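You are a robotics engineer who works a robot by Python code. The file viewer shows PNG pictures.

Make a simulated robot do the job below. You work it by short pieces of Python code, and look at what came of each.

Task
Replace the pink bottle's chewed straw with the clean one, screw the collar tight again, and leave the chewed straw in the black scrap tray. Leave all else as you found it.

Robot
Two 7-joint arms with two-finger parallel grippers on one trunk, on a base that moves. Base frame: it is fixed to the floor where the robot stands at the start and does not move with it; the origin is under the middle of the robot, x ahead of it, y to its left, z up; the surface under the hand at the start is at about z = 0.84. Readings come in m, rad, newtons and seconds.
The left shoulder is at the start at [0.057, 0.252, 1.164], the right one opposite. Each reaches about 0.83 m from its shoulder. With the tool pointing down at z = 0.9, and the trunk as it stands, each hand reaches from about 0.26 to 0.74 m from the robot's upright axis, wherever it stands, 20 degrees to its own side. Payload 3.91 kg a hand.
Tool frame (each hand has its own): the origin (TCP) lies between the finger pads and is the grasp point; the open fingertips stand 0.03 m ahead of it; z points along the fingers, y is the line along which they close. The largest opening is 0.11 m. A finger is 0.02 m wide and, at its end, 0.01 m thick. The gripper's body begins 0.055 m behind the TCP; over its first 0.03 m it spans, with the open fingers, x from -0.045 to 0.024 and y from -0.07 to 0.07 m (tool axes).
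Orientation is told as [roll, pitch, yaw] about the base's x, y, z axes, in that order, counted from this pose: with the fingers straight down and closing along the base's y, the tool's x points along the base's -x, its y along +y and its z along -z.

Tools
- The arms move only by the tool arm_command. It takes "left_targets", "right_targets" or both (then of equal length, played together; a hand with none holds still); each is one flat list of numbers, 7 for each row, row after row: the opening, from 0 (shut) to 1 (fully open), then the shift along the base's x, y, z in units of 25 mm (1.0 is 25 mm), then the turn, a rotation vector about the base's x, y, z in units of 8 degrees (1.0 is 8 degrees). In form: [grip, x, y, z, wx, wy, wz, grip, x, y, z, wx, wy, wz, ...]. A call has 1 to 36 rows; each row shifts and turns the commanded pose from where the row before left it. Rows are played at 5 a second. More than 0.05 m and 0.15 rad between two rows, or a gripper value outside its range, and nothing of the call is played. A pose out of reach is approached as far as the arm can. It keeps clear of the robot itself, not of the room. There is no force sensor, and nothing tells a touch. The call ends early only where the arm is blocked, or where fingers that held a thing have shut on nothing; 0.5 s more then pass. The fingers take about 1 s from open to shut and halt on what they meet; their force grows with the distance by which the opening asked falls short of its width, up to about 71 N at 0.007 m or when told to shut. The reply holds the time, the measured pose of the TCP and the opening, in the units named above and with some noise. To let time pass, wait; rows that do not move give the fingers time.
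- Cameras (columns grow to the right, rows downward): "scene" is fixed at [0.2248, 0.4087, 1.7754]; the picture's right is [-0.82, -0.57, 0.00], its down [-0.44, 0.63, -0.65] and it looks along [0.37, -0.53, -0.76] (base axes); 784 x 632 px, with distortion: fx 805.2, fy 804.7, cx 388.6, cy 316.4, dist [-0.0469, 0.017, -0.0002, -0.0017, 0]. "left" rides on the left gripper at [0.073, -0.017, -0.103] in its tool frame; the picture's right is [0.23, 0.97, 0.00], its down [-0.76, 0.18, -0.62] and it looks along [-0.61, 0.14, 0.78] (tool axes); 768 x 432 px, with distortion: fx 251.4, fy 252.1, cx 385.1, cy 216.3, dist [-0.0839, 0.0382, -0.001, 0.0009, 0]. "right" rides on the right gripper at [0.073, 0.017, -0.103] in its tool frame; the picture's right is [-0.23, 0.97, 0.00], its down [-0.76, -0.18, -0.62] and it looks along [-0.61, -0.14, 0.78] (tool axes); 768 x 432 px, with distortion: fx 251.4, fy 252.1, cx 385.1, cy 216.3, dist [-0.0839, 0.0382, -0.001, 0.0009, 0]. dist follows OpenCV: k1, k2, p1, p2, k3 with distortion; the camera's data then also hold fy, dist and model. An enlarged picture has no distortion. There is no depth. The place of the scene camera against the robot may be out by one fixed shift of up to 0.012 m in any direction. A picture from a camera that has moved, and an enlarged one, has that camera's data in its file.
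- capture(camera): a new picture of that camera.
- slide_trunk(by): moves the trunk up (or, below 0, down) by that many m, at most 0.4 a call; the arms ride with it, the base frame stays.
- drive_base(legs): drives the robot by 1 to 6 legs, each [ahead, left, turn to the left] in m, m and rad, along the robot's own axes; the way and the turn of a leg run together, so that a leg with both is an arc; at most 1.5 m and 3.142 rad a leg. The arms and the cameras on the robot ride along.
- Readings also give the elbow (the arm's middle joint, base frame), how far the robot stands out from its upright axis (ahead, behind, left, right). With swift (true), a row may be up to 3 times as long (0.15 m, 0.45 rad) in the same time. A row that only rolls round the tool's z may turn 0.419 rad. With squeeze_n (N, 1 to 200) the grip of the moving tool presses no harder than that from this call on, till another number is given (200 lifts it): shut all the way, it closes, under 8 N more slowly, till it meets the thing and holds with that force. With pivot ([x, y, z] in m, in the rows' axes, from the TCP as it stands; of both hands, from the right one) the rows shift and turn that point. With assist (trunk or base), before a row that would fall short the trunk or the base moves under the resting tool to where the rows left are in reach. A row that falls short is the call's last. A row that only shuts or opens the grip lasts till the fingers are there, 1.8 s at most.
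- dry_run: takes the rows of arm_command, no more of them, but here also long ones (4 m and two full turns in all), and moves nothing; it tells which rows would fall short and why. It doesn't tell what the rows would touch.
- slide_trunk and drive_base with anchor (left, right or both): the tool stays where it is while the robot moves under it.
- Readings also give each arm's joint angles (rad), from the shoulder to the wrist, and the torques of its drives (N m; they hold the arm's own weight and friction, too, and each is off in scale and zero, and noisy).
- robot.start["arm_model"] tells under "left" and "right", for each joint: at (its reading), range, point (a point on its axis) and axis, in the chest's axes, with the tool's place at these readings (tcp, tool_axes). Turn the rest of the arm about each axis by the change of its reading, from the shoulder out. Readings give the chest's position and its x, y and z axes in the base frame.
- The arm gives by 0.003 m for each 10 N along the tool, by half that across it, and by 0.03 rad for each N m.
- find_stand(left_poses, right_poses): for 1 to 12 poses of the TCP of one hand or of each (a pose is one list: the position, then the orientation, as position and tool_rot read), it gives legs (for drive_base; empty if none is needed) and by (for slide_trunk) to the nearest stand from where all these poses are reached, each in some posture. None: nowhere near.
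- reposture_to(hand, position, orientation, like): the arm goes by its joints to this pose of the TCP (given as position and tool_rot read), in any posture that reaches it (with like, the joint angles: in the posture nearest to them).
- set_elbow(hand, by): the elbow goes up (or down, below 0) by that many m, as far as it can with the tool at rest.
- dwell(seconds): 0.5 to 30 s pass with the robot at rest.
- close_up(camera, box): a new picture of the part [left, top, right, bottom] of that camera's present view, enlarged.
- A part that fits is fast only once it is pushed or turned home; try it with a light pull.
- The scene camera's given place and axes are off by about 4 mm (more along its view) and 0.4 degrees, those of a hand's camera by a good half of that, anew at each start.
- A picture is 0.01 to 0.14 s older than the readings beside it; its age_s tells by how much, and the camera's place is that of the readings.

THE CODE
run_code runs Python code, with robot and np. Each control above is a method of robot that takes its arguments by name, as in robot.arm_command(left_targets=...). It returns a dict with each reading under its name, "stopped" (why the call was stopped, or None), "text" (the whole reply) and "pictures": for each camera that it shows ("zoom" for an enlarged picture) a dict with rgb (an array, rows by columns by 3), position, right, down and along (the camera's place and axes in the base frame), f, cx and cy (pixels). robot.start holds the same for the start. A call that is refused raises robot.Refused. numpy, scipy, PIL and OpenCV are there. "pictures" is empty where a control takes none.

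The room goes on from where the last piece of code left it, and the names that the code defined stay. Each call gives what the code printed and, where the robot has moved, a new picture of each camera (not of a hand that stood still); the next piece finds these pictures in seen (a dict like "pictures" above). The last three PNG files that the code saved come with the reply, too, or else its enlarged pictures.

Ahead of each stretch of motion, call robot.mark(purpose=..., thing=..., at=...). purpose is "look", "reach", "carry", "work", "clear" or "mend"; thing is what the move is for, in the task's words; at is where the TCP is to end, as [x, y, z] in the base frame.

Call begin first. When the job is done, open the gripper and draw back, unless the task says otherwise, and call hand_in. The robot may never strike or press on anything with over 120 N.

Request:
begin()

```text
The code runs in /workdir/runs/start0.
t: 0.0
left_position: [0.5362, 0.2066, 1.1942]
left_tool_rot: [0.0, 0.0, -0.001]
left_gripper_width: 0.11
left_joint angles: [2.251, 0.56, -1.297, 1.398, 1.735, -2.011, 0.904]
left_joint torques: [18.85, 0.04, 6.04, 0.04, 0.28, -0.09, 0.23]
left_elbow: [0.343, 0.4044, 1.2485]
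right_position: [0.2772, -0.1142, 1.2174]
right_tool_rot: [-0.001, -0.003, 0.001]
right_gripper_width: 0.1098
right_joint angles: [2.246, 0.449, -0.934, 2.161, -0.906, 2.011, -1.199]
right_joint torques: [12.46, 0.7, 4.33, -3.77, 0.05, 0.01, -0.06]
right_elbow: [0.3513, -0.3742, 1.2602]
trunk travel left (down, up): [-0.425, 0.089]
robot x, y, heading: [-0.0018, -0.0014, -0.005]
stands out: [0.588, 0.28, 0.481, 0.449]
chest position: [0.0383, 0.0008, 1.1715]
chest axes: [[0.9132, 0.0, -0.4075], [0.0, 1.0, 0.0], [0.4075, 0.0, 0.9132]]
at 0 s; pictures: scene, right, left
```

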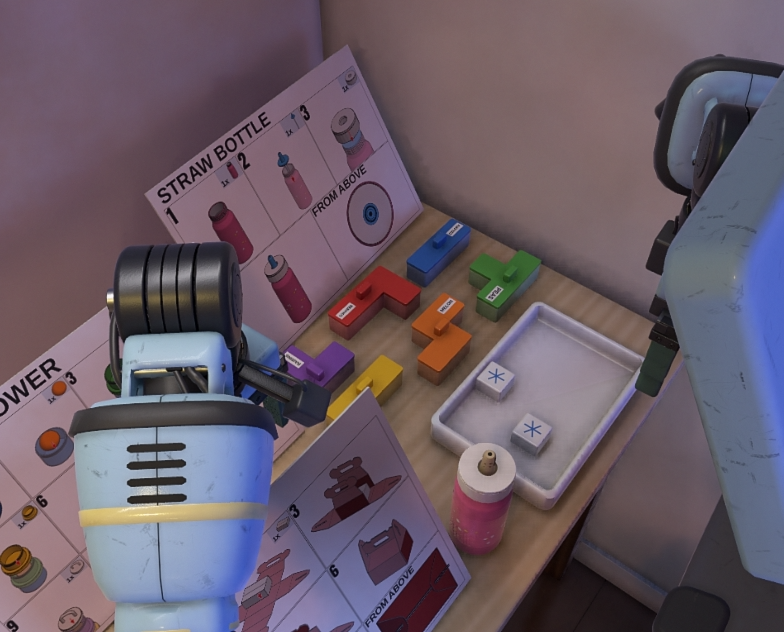

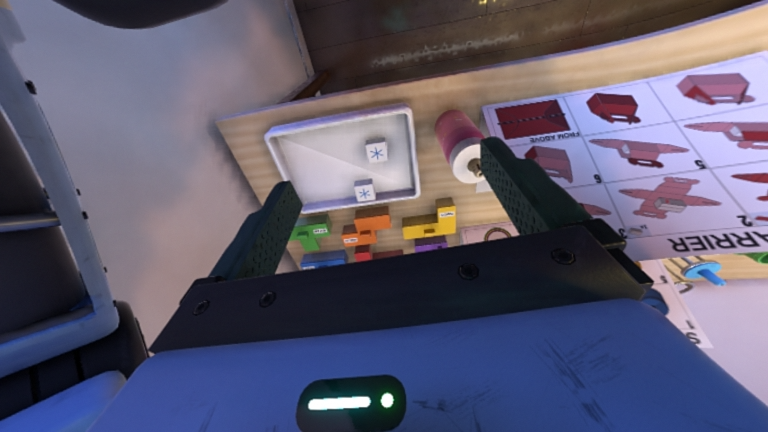

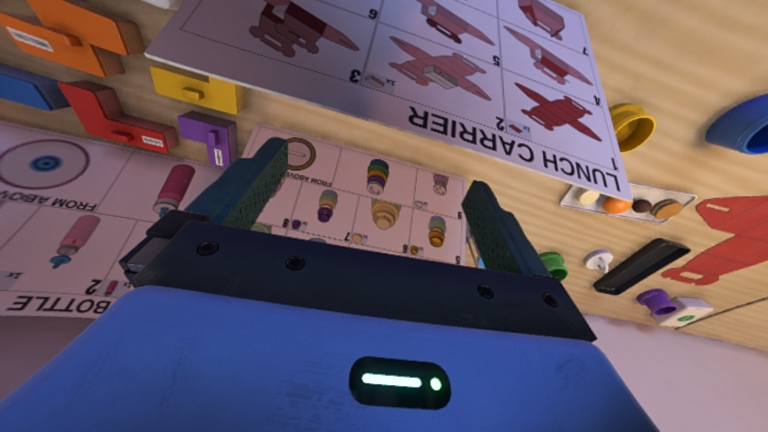

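```python
print(robot.start.keys())
for k,v in robot.start.items():
    if k not in('pictures',): print(k, v)
for k,p in robot.start['pictures'].items():
    print(k,{a:b for a,b in p.items() if a!='rgb'})
r=robot.close_up(camera='scene',box=[140,40,430,340])
r=robot.close_up(camera='scene',box=[420,420,560,570])
r=robot.close_up(camera='left',box=[500,130,768,340])
```

```text
dict_keys(['stopped', 'text', 't', 'left_position', 'left_tool_rot', 'left_gripper_width', 'left_joint angles', 'left_joint torques', 'left_elbow', 'right_position', 'right_tool_rot', 'right_gripper_width', 'right_joint angles', 'right_joint torques', 'right_elbow', 'trunk travel left (down, up)', 'robot x, y, heading', 'stands out', 'chest position', 'chest axes', 'pictures', 'arm_model'])
stopped None
text t: 0.0
left_position: [0.5362, 0.2066, 1.1942]
left_tool_rot: [0.0, 0.0, -0.001]
left_gripper_width: 0.11
left_joint angles: [2.251, 0.56, -1.297, 1.398, 1.735, -2.011, 0.904]
left_joint torques: [18.85, 0.04, 6.04, 0.04, 0.28, -0.09, 0.23]
left_elbow: [0.343, 0.4044, 1.2485]
right_position: [0.2772, -0.1142, 1.2174]
right_tool_rot: [-0.001, -0.003, 0.001]
right_gripper_width: 0.1098
right_joint angles: [2.246, 0.449, -0.934, 2.161, -0.906, 2.011, -1.199]
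right_joint torques: [12.46, 0.7, 4.33, -3.77, 0.05, 0.01, -0.06]
right_elbow: [0.3513, -0.3742, 1.2602]
trunk travel left (down, up): [-0.425, 0.089]
robot x, y, heading: [-0.0018, -0.0014, -0.005]
stands out: [0.588, 0.28, 0.481, 0.449]
chest position: [0.0383, 0.0008, 1.1715]
chest axes: [[0.9132, 0.0, -0.4075], [0.0, 1.0, 0.0], [0.4075, 0.0, 0.9132]]
t 0.0
left_position [0.5362, 0.2066, 1.1942]
left_tool_rot [0.0, 0.0, -0.001]
left_gripper_width 0.11
left_joint angles [2.251, 0.56, -1.297, 1.398, 1.735, -2.011, 0.904]
left_joint torques [18.85, 0.04, 6.04, 0.04, 0.28, -0.09, 0.23]
left_elbow [0.343, 0.4044, 1.2485]
right_position [0.2772, -0.1142, 1.2174]
right_tool_rot [-0.001, -0.003, 0.001]
right_gripper_width 0.1098
right_joint angles [2.246, 0.449, -0.934, 2.161, -0.906, 2.011, -1.199]
right_joint torques [12.46, 0.7, 4.33, -3.77, 0.05, 0.01, -0.06]
right_elbow [0.3513, -0.3742, 1.2602]
trunk travel left (down, up) [-0.425, 0.089]
robot x, y, heading [-0.0018, -0.0014, -0.005]
stands out [0.588, 0.28, 0.481, 0.449]
chest position [0.0383, 0.0008, 1.1715]
chest axes [[0.9132, 0.0, -0.4075], [0.0, 1.0, 0.0], [0.4075, 0.0, 0.9132]]
arm_model {'left': {'at': [2.252, 0.56095, -1.29748, 1.39714, 1.73416, -2.0101, 0.90356], 'range': [[-1.15192, 2.96706], [-0.40143, 2.56563], [-2.56563, 2.56563], [0.03491, 2.51327], [-2.86234, 2.86234], [-2.00713, 2.00713], [-3.00197, 3.00197]], 'point': [[0.02, 0.182, 0.0], [0.02, 0.252, 0.0], [0.0857, 0.3051, 0.0532], [0.2457, 0.4046, 0.1934], [0.2972, 0.3546, 0.267], [0.3679, 0.206, 0.3958], [0.3903, 0.2061, 0.3456]], 'axis': [[0.0, -1.0, 0.0], [-0.6298, 0.0, 0.7768], [-0.6578, -0.532, -0.5333], [0.7179, -0.2285, -0.6576], [-0.3382, 0.7112, -0.6163], [-0.7171, -0.6188, -0.3206], [-0.4077, -0.0005, 0.9131]], 'slides': [False, False, False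, False, False, False, False], 'tcp': [0.4454, 0.2061, 0.2223], 'tool_axes': [[-0.9131, 0.0, -0.4077], [-0.0002, 1.0, 0.0005], [0.4077, 0.0005, -0.9131]]}, 'right': {'at': [2.24676, 0.4482, -0.93375, 2.16002, -0.90652, 2.00992, -1.19922], 'range': [[-1.15192, 2.96706], [-0.40143, 2.56563], [-2.56563, 2.56563], [0.03491, 2.51327], [-2.86234, 2.86234], [-2.00713, 2.00713], [-3.00197, 3.00197]], 'point': [[0.02, -0.182, 0.0], [0.02, -0.252, 0.0], [0.0902, -0.2953, 0.0563], [0.251, -0.3745, 0.2081], [0.2202, -0.2903, 0.2585], [0.1212, -0.1142, 0.3114], [0.1436, -0.1142, 0.2612]], 'axis': [[0.0, -1.0, 0.0], [0.6256, 0.0, -0.7801], [0.7031, -0.4334, 0.5638], [-0.704, -0.5361, 0.4658], [-0.4742, 0.8431, 0.2536], [-0.8503, -0.3638, -0.3804], [0.4084, 0.0, -0.9128]], 'slides': [False, False, False, False, False, False, False], 'tcp': [0.1987, -0.1142, 0.138], 'tool_axes': [[-0.9128, -0.0008, -0.4084], [-0.0007, 1.0, -0.0004], [0.4084, 0.0, -0.9128]]}}
scene {'position': array([0.2248, 0.4087, 1.7754]), 'right': array([-0.8201, -0.5723,  0.    ]), 'down': array([-0.4369,  0.6262, -0.6458]), 'along': array([ 0.3695, -0.5296, -0.7635]), 'f': 805.2, 'cx': 388.6, 'cy': 316.4, 'fy': 804.7, 'dist': array([-0.0469,  0.017 , -0.0002, -0.0017,  0.    ]), 'model': 'radial', 'age_s': 0.039}
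right {'position': array([ 0.2027, -0.0963,  1.3197]), 'right': array([2.265e-01, 9.740e-01, 8.000e-04]), 'down': array([ 0.7608, -0.1774,  0.6242]), 'along': array([ 0.6081, -0.1408, -0.7812]), 'f': 251.4, 'cx': 385.1, 'cy': 216.3, 'fy': 252.1, 'dist': array([-0.0839,  0.0382, -0.001 ,  0.0009,  0.    ]), 'model': 'radial', 'age_s': 0.047}
left {'position': array([0.4627, 0.19  , 1.2962]), 'right': array([-0.2281,  0.9736,  0.001 ]), 'down': array([0.7608, 0.1776, 0.6242]), 'along': array([ 0.6075,  0.1432, -0.7813]), 'f': 251.4, 'cx': 385.1, 'cy': 216.3, 'fy': 252.1, 'dist': array([-0.0839,  0.0382, -0.001 ,  0.0009,  0.    ]), 'model': 'radial', 'age_s': 0.039}
at 0 s; pictures: 002_zoom.png, 003_zoom.png, 004_zoom.png
```

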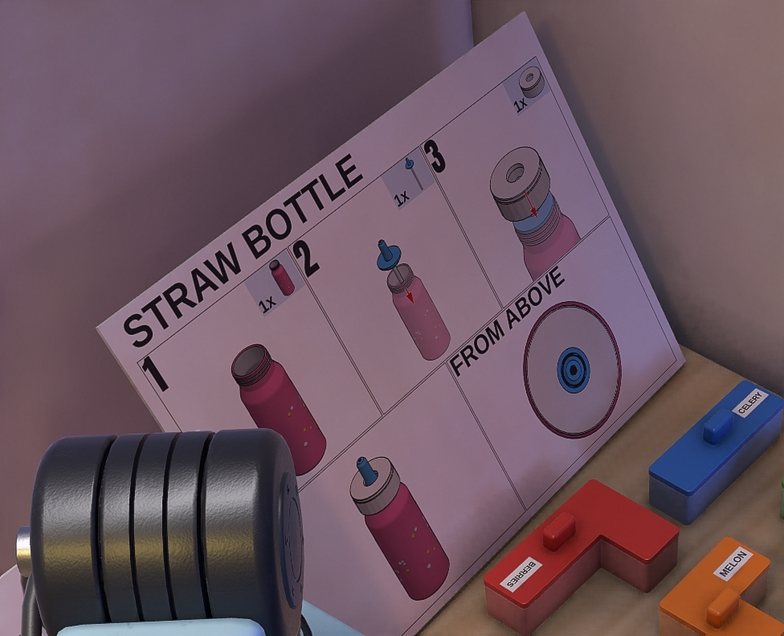

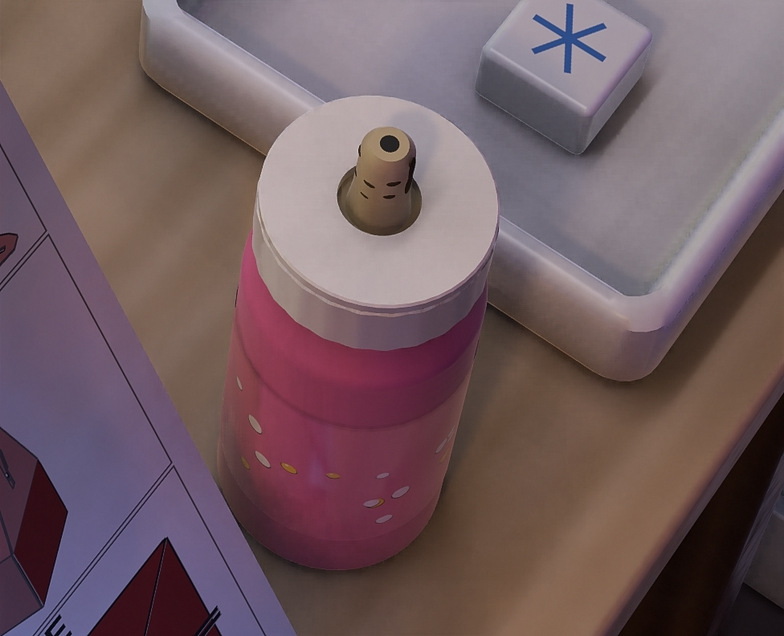

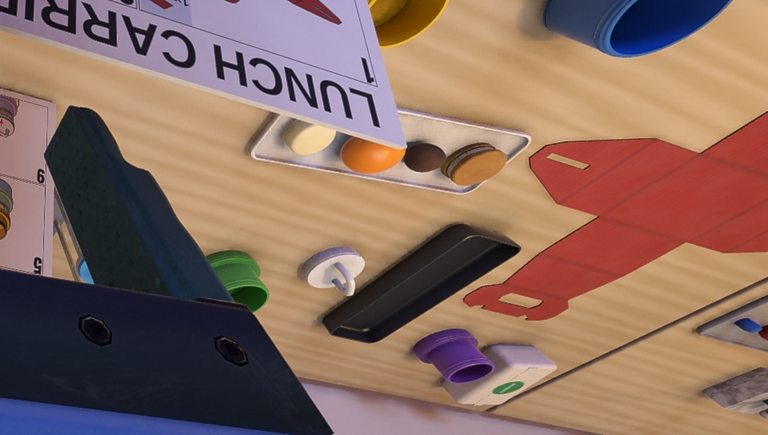

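```python
from PIL import Image
import cv2
Z={}
Z['r1']=robot.close_up(camera='right',box=[620,220,768,330])['pictures']['zoom']
Z['r2']=robot.close_up(camera='right',box=[400,80,560,220])['pictures']['zoom']
Z['s1']=robot.close_up(camera='scene',box=[0,280,400,632])['pictures']['zoom']
print({a:b for a,b in Z['r1'].items() if a!='rgb'})
```

```text
{'position': array([ 0.2027, -0.0963,  1.3197]), 'right': array([2.265e-01, 9.740e-01, 8.000e-04]), 'down': array([ 0.7608, -0.1774,  0.6242]), 'along': array([ 0.6081, -0.1408, -0.7812]), 'f': 952.4, 'cx': -798.6, 'cy': -15.7, 'age_s': 0.047}
at 0 s; pictures: 005_zoom.png, 006_zoom.png, 007_zoom.png
```

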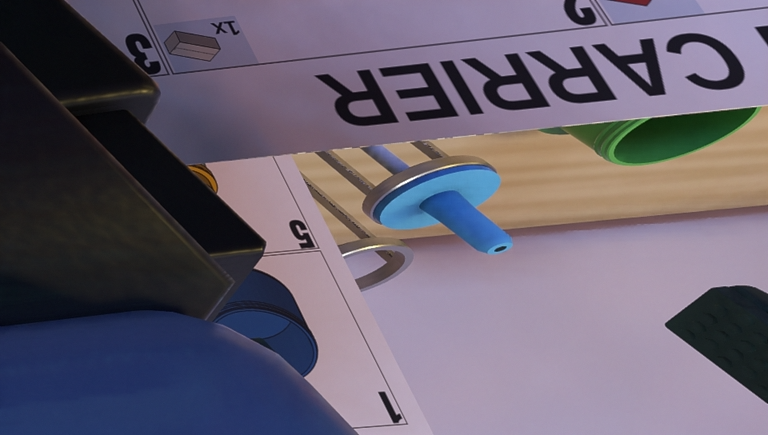

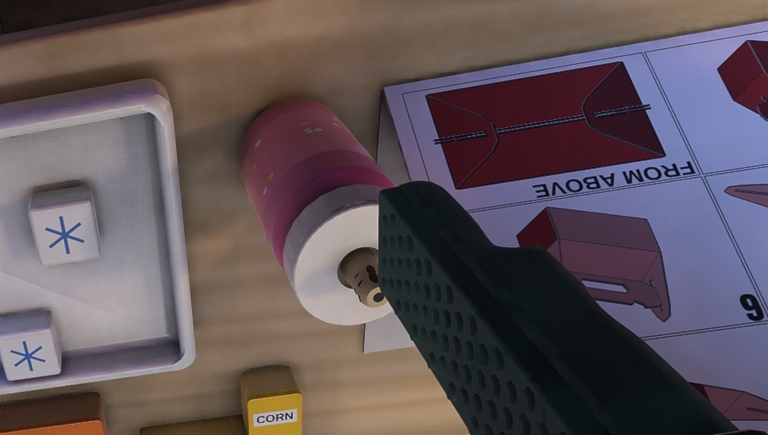

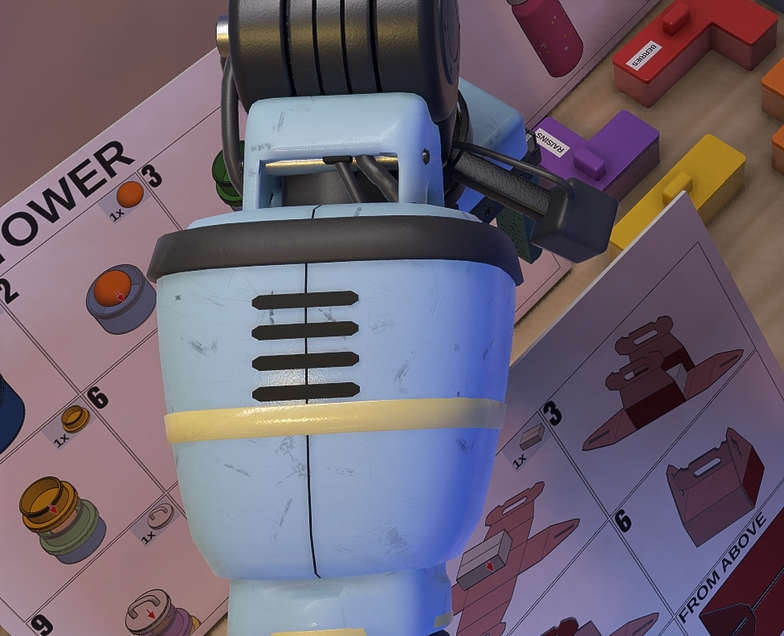

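```python
np.set_printoptions(precision=4,suppress=True,linewidth=150)
def ray(p,u,v):
    if 'dist' in p and p['dist'] is not None:
        K=np.array([[p['f'],0,p['cx']],[0,p.get('fy',p['f']),p['cy']],[0,0,1]])
        x,y=cv2.undistortPointsIter(np.array([[[u,v]]],float),K,np.array(p['dist'],float),None,None,(cv2.TERM_CRITERIA_COUNT|cv2.TERM_CRITERIA_EPS,100,1e-10))[0,0]
    else:
        x=(u-p['cx'])/p['f'];y=(v-p['cy'])/p.get('fy',p['f'])
    d=np.array(p['along'])+x*np.array(p['right'])+y*np.array(p['down'])
    return np.array(p['position']),d/np.linalg.norm(d)
def hit(p,u,v,z):
    o,d=ray(p,u,v);return o+d*(z-o[2])/d[2]
def tri(*obs):
    A=np.zeros((3,3));b=np.zeros(3);rs=[ray(*o) for o in obs]
    for o,d in rs:
        M=np.eye(3)-np.outer(d,d);A+=M;b+=M@o
    X=np.linalg.solve(A,b)
    return X,[float(np.linalg.norm(np.cross(X-o,d))) for o,d in rs]
def proj(p,X):
    X=np.atleast_2d(X)-np.array(p['position'])
    z=X@np.array(p['along']);x=X@np.array(p['right'])/z;y=X@np.array(p['down'])/z
    if 'dist' in p and p['dist'] is not None:
        k1,k2,p1,p2,k3=p['dist'];r2=x*x+y*y
        s=1+k1*r2+k2*r2**2+k3*r2**3
        x,y=x*s+2*p1*x*y+p2*(r2+2*x*x),y*s+p1*(r2+2*y*y)+2*p2*x*y
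    return np.stack([p['cx']+p['f']*x,p['cy']+p.get('fy',p['f'])*y],-1)
S0=robot.start['pictures']
sc,ri,le=S0['scene'],S0['right'],S0['left']
print('ice1',tri((sc,532,429),(ri,377,153)))
print('ice2',tri((sc,496,376),(ri,365,193)))
Z['sb']=robot.close_up(camera='scene',box=[420,420,560,570])['pictures']['zoom']
print('spout tip',tri((Z['sb'],389,143),(Z['r2'],379,297)))
print('card corner front',tri((sc,470,579),(ri,483,104)))
print('card top corner',tri((sc,369,389),(le,144,54)))
print('table corner',hit(ri,216,121,.84))
for k in S0: Image.fromarray(S0[k]['rgb']).resize((S0[k]['rgb'].shape[1]*2,S0[k]['rgb'].shape[0]*2),Image.LANCZOS).save(f'big_{k}.png')
```

```text
ice1 (array([ 0.3916, -0.1554,  0.8885]), [0.001097247190793375, 0.0010972471907934641])
ice2 (array([ 0.472 , -0.2017,  0.8879]), [0.0019359993042510632, 0.0019359993042511944])
spout tip (array([ 0.3868, -0.0109,  1.0331]), [0.00046781411748562544, 0.0004678141174854647])
card corner front (array([0.3583, 0.0474, 0.8525]), [0.0014327321862251362, 0.0014327321862251888])
card top corner (array([0.5202, 0.0214, 1.0829]), [0.0004919779005363162, 0.0004919779005363492])
table corner [ 0.2732 -0.4482  0.84  ]
at 0 s; pictures: big_scene.png, big_right.png, big_left.png
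```

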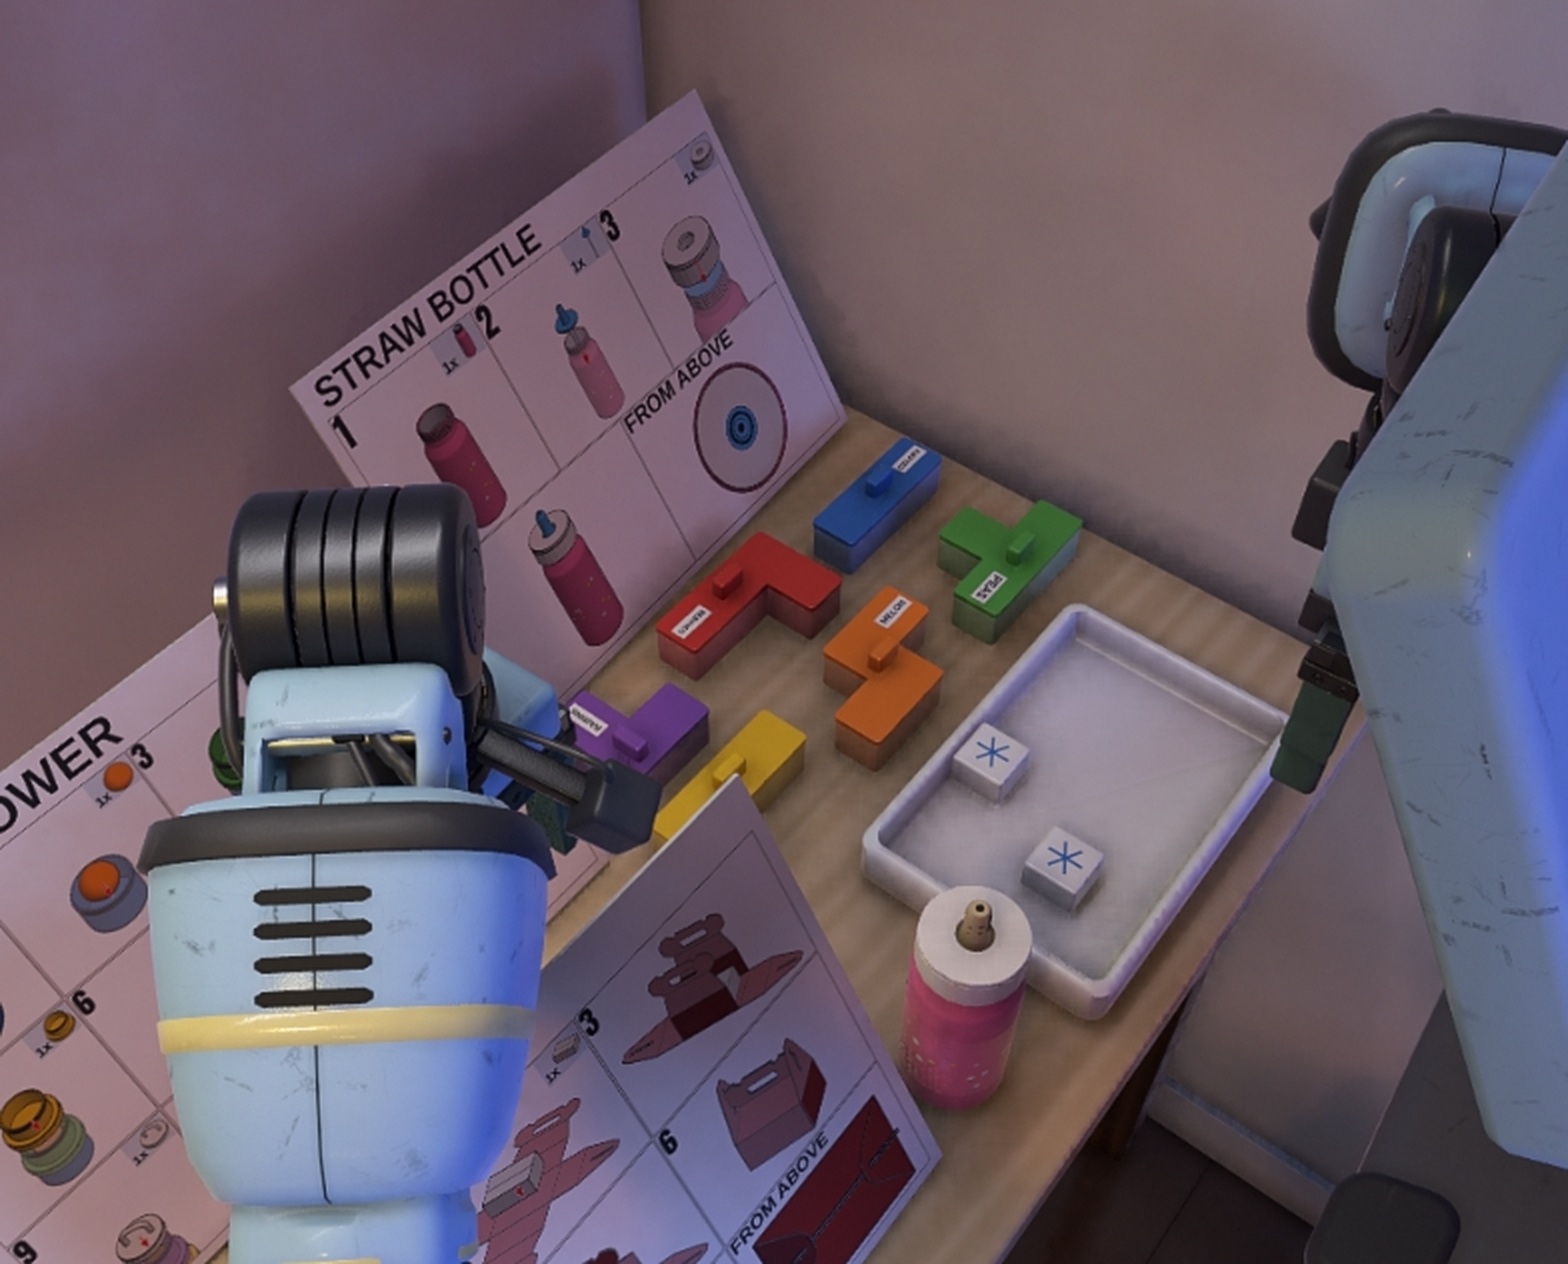

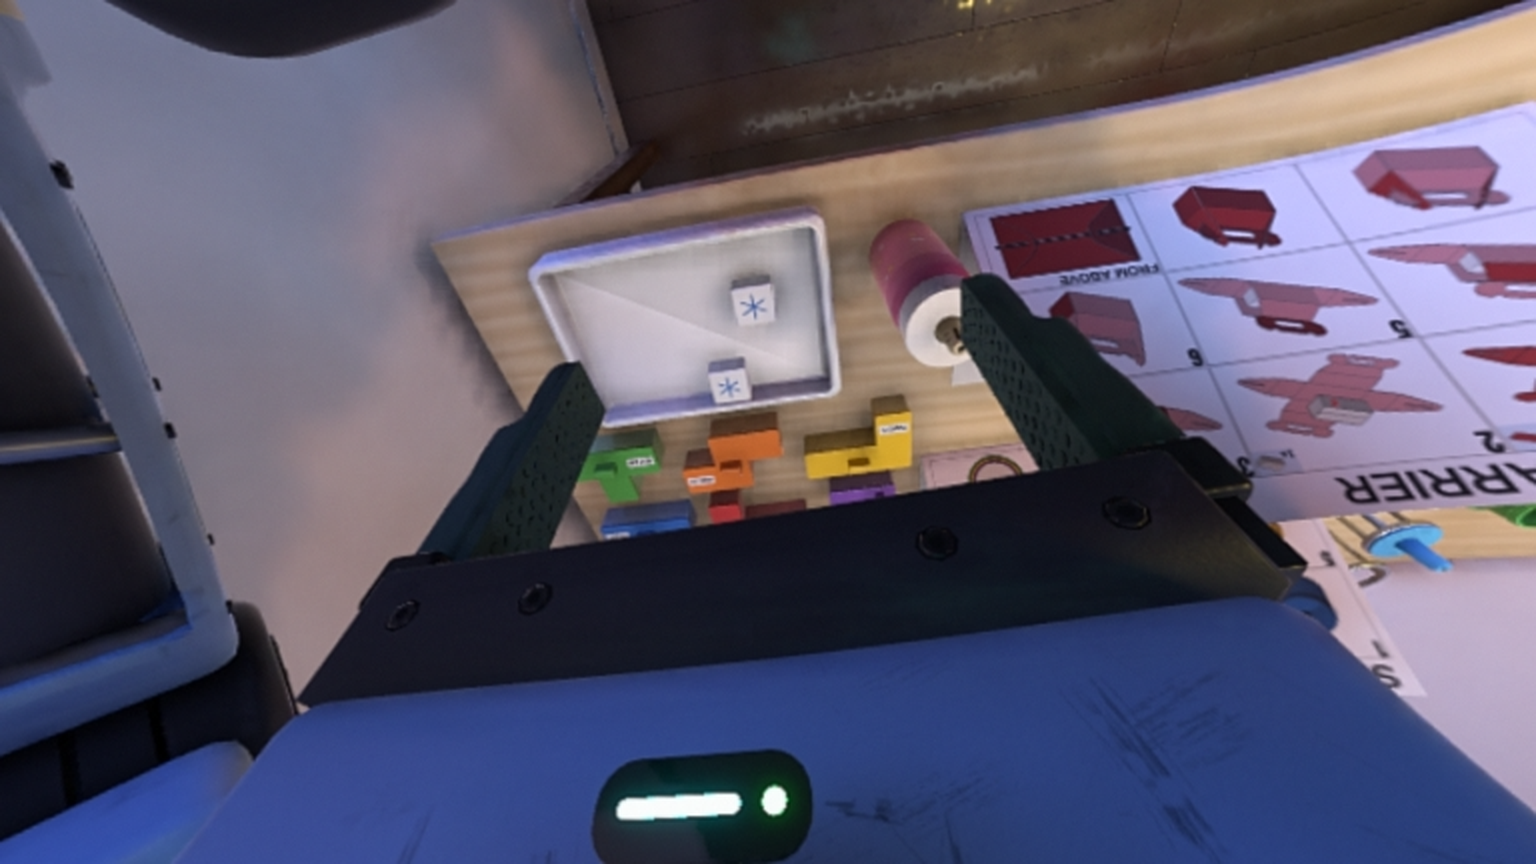

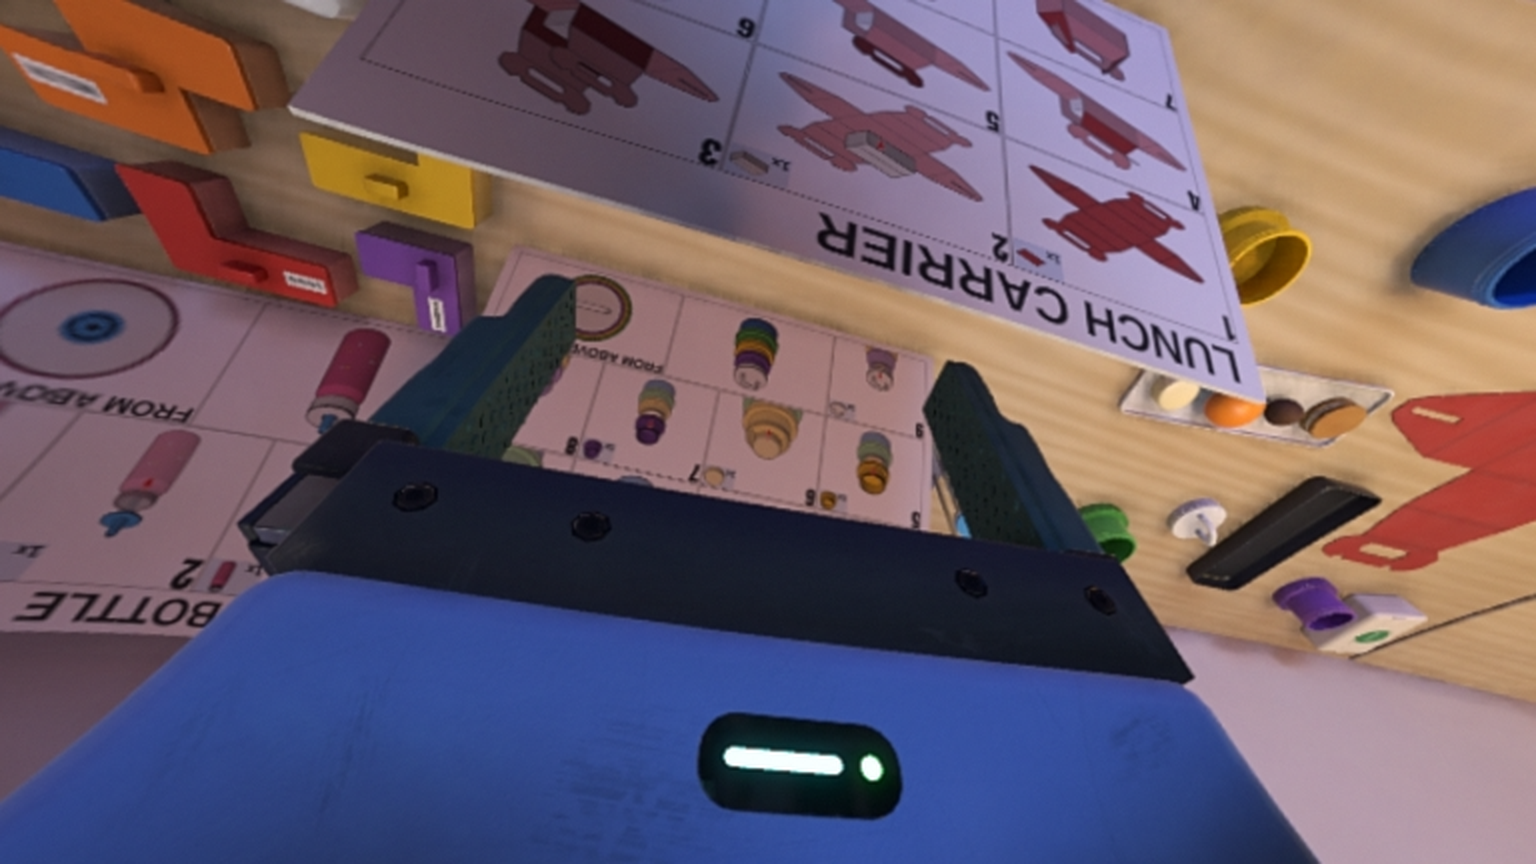

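```python
for z in (0.84,0.85):
    print('z',z)
    for n,(u,v) in dict(tray1=(1312,477),tray2=(1381,498),tray3=(1230,588),tray4=(1188,574)).items(): print(n,hit(le,u/2,v/2,z+0.015))
    for n,(u,v) in dict(yellow=(1245,240),blue=(1460,260),green=(1095,520),lid=(1195,517),purple=(1300,595),snack1=(1120,410),snack2=(1392,392),tower_l=(932,358),tower_r=(518,248),back=(1300,655),back2=(1530,700),cardL=(1168,25)).items(): print(n,hit(le,u/2,v/2,z))
    for n,(u,v) in dict(edge1=(432,242),edge2=(900,148),edge3=(1300,65),cardfoot=(955,384),cardfront=(963,212)).items(): print(n,hit(ri,u/2,v/2,z))
    for n,(u,v) in dict(e1=(1003,1260),e2=(1200,975),c=(848,408),w=(1290,635)).items(): print(n,hit(sc,u/2,v/2,z))
print('card top L',hit(le,1262/2,400/2,1.083))
o,d=ray(Z['r1'],500,247);print(o,d)
for z in (1.0,1.01,1.02,1.03,1.04,1.05): print(hit(Z['r1'],500,247,z),hit(Z['r1'],438,198,z-0.035))
print(ray(le,481,263))
Z['l1']=robot.close_up(camera='left',box=[440,200,520,280])['pictures']['zoom']
Z['l2']=robot.close_up(camera='left',box=[570,220,720,310])['pictures']['zoom']
```

```text
z 0.84
tray1 [0.7206 0.957  0.855 ]
tray2 [0.732  1.0728 0.855 ]
tray3 [0.9477 1.0535 0.855 ]
tray4 [0.9306 0.9582 0.855 ]
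yellow [0.498  0.6479 0.84  ]
blue [0.4767 0.8456 0.84  ]
green [0.8666 0.7516 0.84  ]
lid [0.83   0.8917 0.84  ]
purple [0.9545 1.2107 0.84  ]
snack1 [0.6932 0.6603 0.84  ]
snack2 [0.6023 0.9431 0.84  ]
tower_l [0.6819 0.4159 0.84  ]
tower_r [ 0.6597 -0.0014  0.84  ]
back [1.1192 1.3893 0.84  ]
back2 [1.1314 1.8635 0.84  ]
cardL [0.3859 0.4679 0.84  ]
edge1 [ 0.2732 -0.4482  0.84  ]
edge2 [ 0.2982 -0.004   0.84  ]
edge3 [0.312  0.3059 0.84  ]
cardfoot [0.5551 0.0395 0.84  ]
cardfront [0.3639 0.0488 0.84  ]
e1 [0.2998 0.0735 0.84  ]
e2 [ 0.2862 -0.1587  0.84  ]
c [ 0.7729 -0.4839  0.84  ]
w [ 0.3546 -0.4627  0.84  ]
z 0.85
tray1 [0.7147 0.9396 0.865 ]
tray2 [0.7259 1.0528 0.865 ]
tray3 [0.9367 1.0339 0.865 ]
tray4 [0.92   0.9408 0.865 ]
yellow [0.4972 0.6378 0.85  ]
blue [0.4764 0.8312 0.85  ]
green [0.8577 0.7393 0.85  ]
lid [0.8219 0.8763 0.85  ]
purple [0.9437 1.1884 0.85  ]
snack1 [0.6882 0.65   0.85  ]
snack2 [0.5992 0.9266 0.85  ]
tower_l [0.6771 0.4109 0.85  ]
tower_r [0.6554 0.0028 0.85  ]
back [1.1048 1.363  0.85  ]
back2 [1.1167 1.8268 0.85  ]
cardL [0.3876 0.4618 0.85  ]
edge1 [ 0.2717 -0.4409  0.85  ]
edge2 [ 0.2962 -0.006   0.85  ]
edge3 [0.3097 0.2975 0.85  ]
cardfoot [0.5477 0.0366 0.85  ]
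cardfront [0.3606 0.0458 0.85  ]
e1 [0.299  0.0771 0.85  ]
e2 [ 0.2856 -0.1526  0.85  ]
c [ 0.767  -0.4743  0.85  ]
w [ 0.3532 -0.4534  0.85  ]
card top L [0.5467 0.4823 1.083 ]
[ 0.2027 -0.0963  1.3197] [ 0.6577  0.6644 -0.3549]
[0.7953 0.5023 1.    ] [0.7972 0.5044 0.965 ]
[0.7767 0.4836 1.01  ] [0.7805 0.4875 0.975 ]
[0.7582 0.4649 1.02  ] [0.7637 0.4705 0.985 ]
[0.7396 0.4461 1.03  ] [0.7469 0.4536 0.995 ]
[0.7211 0.4274 1.04  ] [0.7302 0.4367 1.005 ]
[0.7026 0.4087 1.05  ] [0.7134 0.4197 1.015 ]
(array([0.4627, 0.19  , 1.2962]), array([ 0.6085,  0.5081, -0.6096]))
at 0 s; pictures: 009_zoom.png, 010_zoom.png
```

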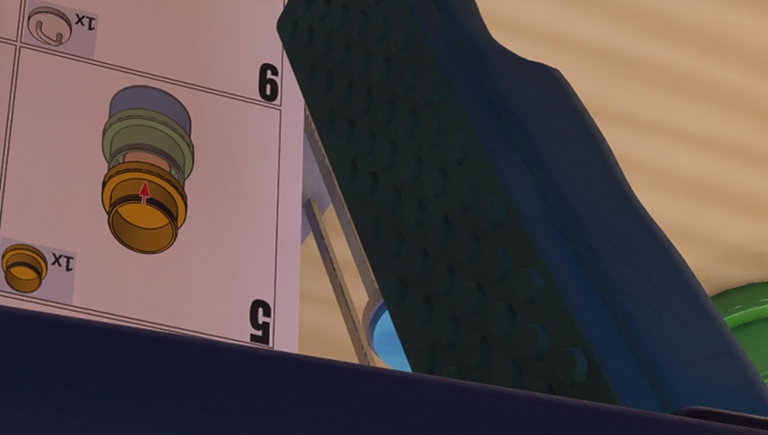

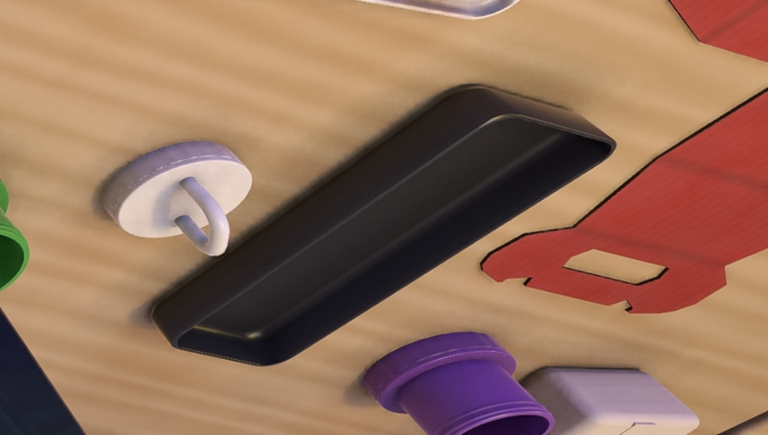

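```python
print('wall base',hit(ri,590/2,10/2,0),hit(ri,627/2,140/2,0), hit(sc,1150/2,1118/2,0),hit(sc,1315/2,1225/2,0))
print('robot base edge',[hit(sc,1445/2,990/2,z) for z in (0.2,0.3,0.4)],[hit(sc,1362/2,1170/2,z) for z in (0.2,0.3,0.4)])
r=robot.close_up(camera='scene',box=[255,140,335,215])
r=robot.close_up(camera='scene',box=[275,90,385,180])
r=robot.close_up(camera='scene',box=[325,175,415,250])
```

```text
wall base [ 0.0606 -0.4454  0.    ] [ 0.3024 -0.4633  0.    ] [ 0.3086 -0.4664  0.    ] [ 0.0995 -0.4578  0.    ]
robot base edge [array([ 0.0984, -0.6825,  0.2   ]), array([ 0.1065, -0.6132,  0.3   ]), array([ 0.1145, -0.5439,  0.4   ])] [array([ 0.0965, -0.4396,  0.2   ]), array([ 0.1047, -0.3857,  0.3   ]), array([ 0.1128, -0.3319,  0.4   ])]
at 0 s; pictures: 011_zoom.png, 012_zoom.png, 013_zoom.png
```

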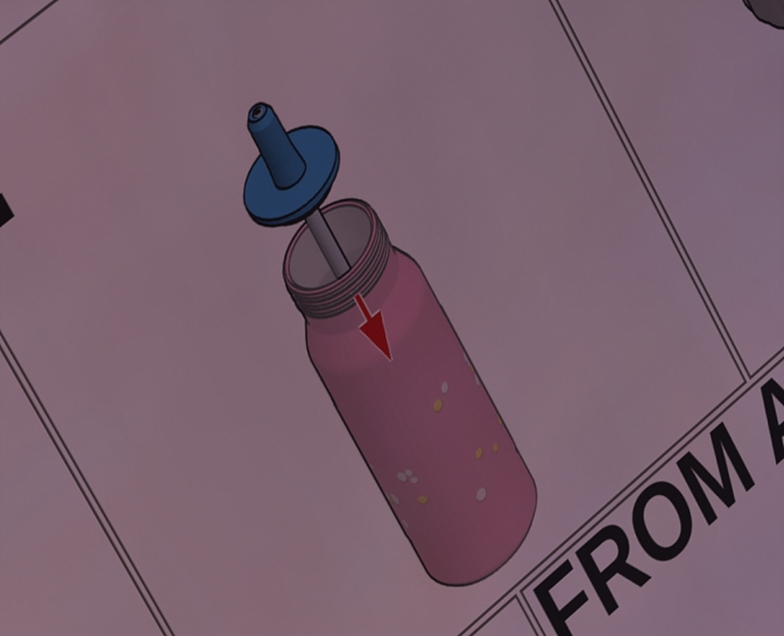

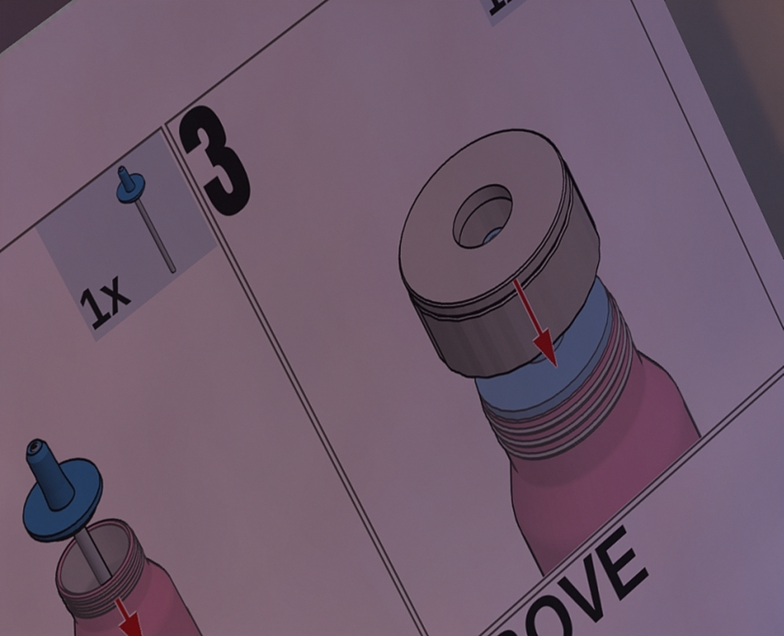

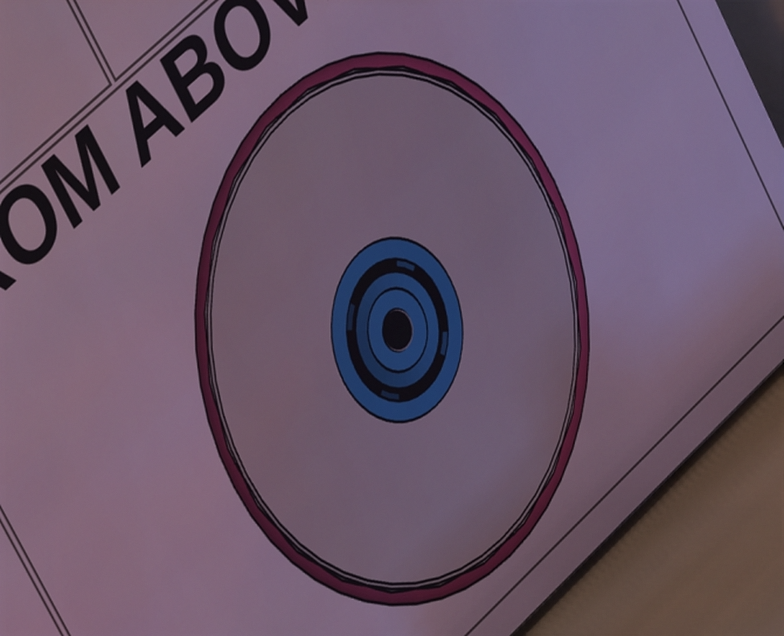

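```python
from scipy.spatial.transform import Rotation as Ro
from scipy.optimize import least_squares
def circ(c,r,n=72):
    a=np.linspace(0,2*np.pi,n+1);return np.array(c)+r*np.stack([np.cos(a),np.sin(a),0*a],1)
def overlay(p,curves,name,col=(0,255,0)):
    im=p['rgb'].copy()
    for c in curves:
        q=proj(p,c)
        if len(q)==1: cv2.circle(im,tuple(np.round(q[0]).astype(int).tolist()),2,col,-1)
        else: cv2.polylines(im,[np.round(q*16).astype(np.int32)],False,col,1,cv2.LINE_AA,4)
    Image.fromarray(im).save(name)
sb=[(378,96),(258,195),(498,205),(370,304),(290,126),(463,126),(290,272),(465,272)]
r2=[(293,275),(305,235),(345,207),(340,324),(310,311),(375,319)]
def res(x):
    out=[]
    for p,pts in ((Z['sb'],sb),(Z['r2'],r2)):
        for u,v in pts: out.append(np.linalg.norm(hit(p,u,v,x[2])[:2]-x[:2])-x[3])
    return out
s=least_squares(res,[.387,-.01,1.0,.03]);print(s.x,np.round(s.fun,4))
cx,cy,cz,cr=s.x
cur=[circ([cx,cy,cz],cr),circ([cx,cy,cz-0.024],cr+0.001),circ([cx,cy,0.85],0.031),circ([cx,cy,0.95],0.0325),np.array([[cx,cy,1.033]])]
overlay(Z['sb'],cur,'a.png');overlay(Z['r2'],cur,'b.png')
print(robot.dry_run(right_targets=[1,4.4,4.1,-6,0,0,0])['text'])
```

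```text
[ 0.3871 -0.0115  1.0041  0.0307] [ 0.0005  0.0006 -0.0002 -0.0007  0.0002  0.0016  0.0012 -0.0019 -0.001   0.0011  0.0009 -0.0006 -0.0016 -0.    ]
every row is in reach
at 0 s; pictures: scene, a.png, b.png
```

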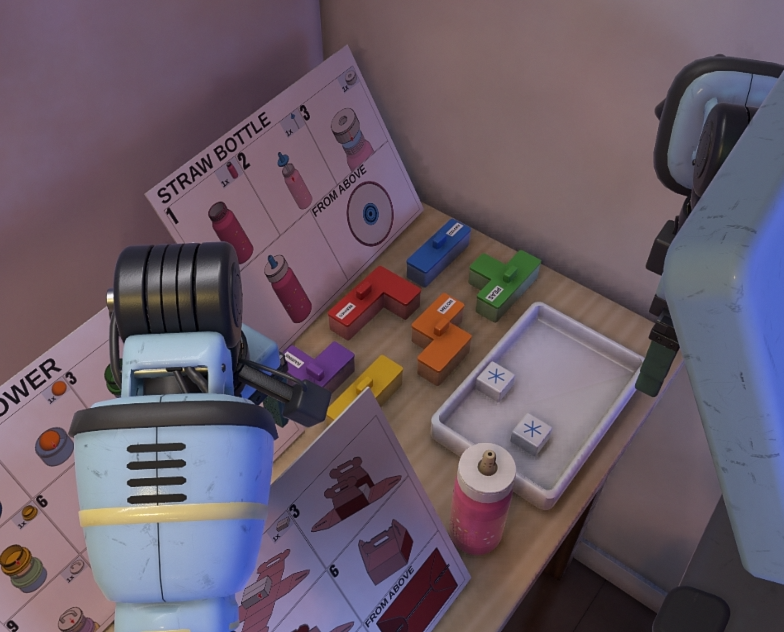

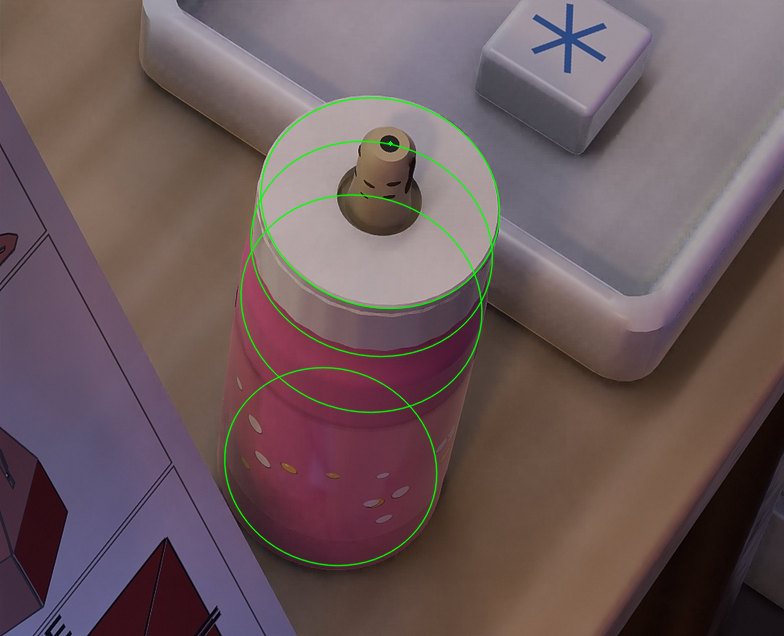

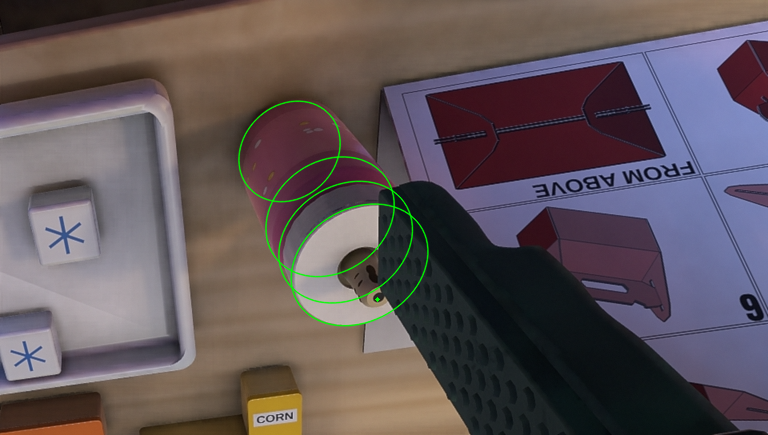

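```python
AM=robot.start['arm_model']
R0=np.diag([-1.,1,-1])
def Rt(rpy): return Ro.from_euler('xyz',rpy).as_matrix()@R0
def rpy(R): return Ro.from_matrix(R@R0.T).as_euler('xyz')
def Rz(a): return Ro.from_rotvec([0,0,a]).as_matrix()
D=np.pi/180
def chest(st): return np.array(st['chest position']),np.array(st['chest axes']).T
def fk(h,q,ch):
    m=AM[h];R=np.eye(3);t=np.zeros(3);P=[];A=[]
    for i in range(7):
        p=np.array(m['point'][i]);a=np.array(m['axis'][i]);a=a/np.linalg.norm(a)
        P.append(R@p+t);A.append(R@a)
        Ri=Ro.from_rotvec(a*(q[i]-m['at'][i])).as_matrix()
        t=t+R@(p-Ri@p);R=R@Ri
    c,C=ch
    return c+C@(R@np.array(m['tcp'])+t),C@R@np.array(m['tool_axes']).T,c+np.array(P)@C.T,np.array(A)@C.T
st=robot.start
for h in('left','right'):
    p,R,P,A=fk(h,st[h+'_joint angles'],chest(st));print(p,rpy(R),P)
def ik(h,p,R,ch,q0,w=0.02,iters=60,mid=0.0):
    rg=np.array(AM[h]['range']);q=np.clip(np.array(q0,float),rg[:,0],rg[:,1])
    for it in range(iters):
        pp,RR,P,A=fk(h,q,ch)
        e=np.r_[p-pp,0.3*Ro.from_matrix(R@RR.T).as_rotvec()]
        J=np.r_[np.cross(A,pp-P).T,0.3*A.T]
        free=np.ones(7,bool)
        for _ in range(3):
            Jf=J*free;Ji=Jf.T@np.linalg.inv(Jf@Jf.T+1e-4*np.eye(6));dq=Ji@e
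            if mid and it<iters-10:
                u=(q-rg.mean(1))/(0.5*(rg[:,1]-rg[:,0]));dq+=(np.eye(7)-Ji@Jf)@(-mid*u**3*free)
            bad=((q<=rg[:,0])&(dq<0))|((q>=rg[:,1])&(dq>0))
            if not (bad&free).any():break
            free&=~bad
        dq*=min(1,0.4/np.abs(dq).max());q=np.clip(q+dq,rg[:,0],rg[:,1])
        if not mid and np.linalg.norm(e)<1e-4:break
    return q,np.linalg.norm(e),P
def side(yaw,pitch,up):
    z=np.array([np.cos(yaw*D)*np.cos(pitch*D),np.sin(yaw*D)*np.cos(pitch*D),-np.sin(pitch*D)])
    y=np.array([-np.sin(yaw*D),np.cos(yaw*D),0])*(-1 if up else 1)
    return np.stack([np.cross(y,z),y,z],1)
rng=np.random.default_rng(0)
def sols(h,p,R,ch,n=14):
    rg=np.array(AM[h]['range']);out=[]
    for i in range(n):
        q,e,P=ik(h,np.array(p),R,ch,rng.uniform(rg[:,0]*.8,rg[:,1]*.8),mid=0.5,iters=80)
        if e<1e-3 and all(np.abs(q-o[0]).max()>.4 for o in out): out.append((q,P))
    return out
c,C=chest(st)
for dx,dy in((0,0.1),(-0.08,0.12)):
  ch=(c+[dx,dy,0],C)
  for yaw,pit,up in((-35,10,True),(-35,25,False)):
    print(dx,dy,yaw,pit,up)
    for q,P in sols('left',[.387,-.011,.93],side(yaw,pit,up),ch): print('  ',q.round(2),'elb',P[3].round(2),'wr',P[5].round(2))
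```

```text
[0.5352 0.2063 1.1926] [ 0.0009  0.0015 -0.0017] [[0.0566 0.1828 1.1633]
 [0.0566 0.2528 1.1633]
 [0.1383 0.3058 1.1851]
 [0.3417 0.4051 1.2478]
 [0.4187 0.355  1.2939]
 [0.5355 0.2061 1.3826]
 [0.5354 0.2063 1.3277]]
[ 0.276  -0.1139  1.2162] [-0.0017 -0.0006  0.0007] [[ 0.0566 -0.1812  1.1633]
 [ 0.0566 -0.2512  1.1633]
 [ 0.1436 -0.2946  1.1861]
 [ 0.3523 -0.3739  1.259 ]
 [ 0.3447 -0.2897  1.3175]
 [ 0.2759 -0.1136  1.4061]
 [ 0.2759 -0.1137  1.3512]]
0 0.1 -35 10 True
   [ 1.06  0.22 -1.5   2.1  -0.56 -1.18 -1.96] elb [0.26 0.4  0.9 ] wr [0.23 0.1  0.96]
   [ 0.   -0.4  -0.67  2.1  -0.08 -0.6   2.64] elb [-0.04  0.21  0.88] wr [0.23 0.1  0.96]
   [ 0.7   0.14 -1.19  2.1   2.57  0.96  0.8 ] elb [0.16 0.37 0.85] wr [0.23 0.1  0.96]
0 0.1 -35 25 False
   [ 2.46 -0.39 -2.39  2.14 -2.86  1.29 -0.52] elb [0.33 0.21 1.28] wr [0.25 0.09 1.01]
   [ 0.14 -0.4  -0.74  2.14  2.82  1.01  2.91] elb [-0.    0.2   0.87] wr [0.25 0.09 1.01]
   [ 0.74  0.05 -1.13  2.14 -0.29 -1.27  0.6 ] elb [0.17 0.34 0.85] wr [0.25 0.09 1.01]
-0.08 0.12 -35 10 True
   [ 0.32 -0.4  -0.6   1.88 -0.1  -0.62  2.85] elb [-0.03  0.23  0.86] wr [0.23 0.1  0.96]
   [ 0.93  0.11 -1.18  1.88  2.7   0.89  0.92] elb [0.15 0.38 0.88] wr [0.23 0.1  0.96]
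   [ 1.26  0.18 -1.5   1.88 -0.43 -1.05 -1.83] elb [0.23 0.4  0.94] wr [0.23 0.1  0.96]
-0.08 0.12 -35 25 False
   [ 1.04  0.07 -1.17  1.9  -0.11 -1.17  0.78] elb [0.18 0.37 0.9 ] wr [0.25 0.09 1.01]
at 0 s; pictures: none, as the robot has not moved
```

```python
def pose(st,h): return np.array(st[h+'_position']),Rt(st[h+'_tool_rot'])
def boxcurves(lo,hi):
    out=[]
    for z in (lo[2],hi[2]): out.append(np.array([[lo[0],lo[1],z],[hi[0],lo[1],z],[hi[0],hi[1],z],[lo[0],hi[1],z],[lo[0],lo[1],z]]))
    for x in (lo[0],hi[0]):
        for y in (lo[1],hi[1]): out.append(np.array([[x,y,lo[2]],[x,y,hi[2]]]))
    return out
def gcurves(st,h):
    p,R=pose(st,h);w=st[h+'_gripper_width']/2
    cs=boxcurves([-.045,-.07,-.085],[.024,.07,-.055])+boxcurves([-.01,w,-.055],[.01,w+.01,.03])+boxcurves([-.01,-w-.01,-.055],[.01,-w,.03])+[np.array([[0,0,-.19]])]
    return [p+c@R.T for c in cs]
z=robot.close_up(camera='scene',box=[90,230,350,450])['pictures']['zoom']
overlay(z,gcurves(st,'left')+[le['position'][None]],'a.png')
z=robot.close_up(camera='scene',box=[484,40,784,410])['pictures']['zoom']
overlay(z,gcurves(st,'right')+[ri['position'][None]],'b.png')
overlay(ri,gcurves(st,'right')[6:-1],'c.png')
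```

```text
at 0 s; pictures: a.png, b.png, c.png
```

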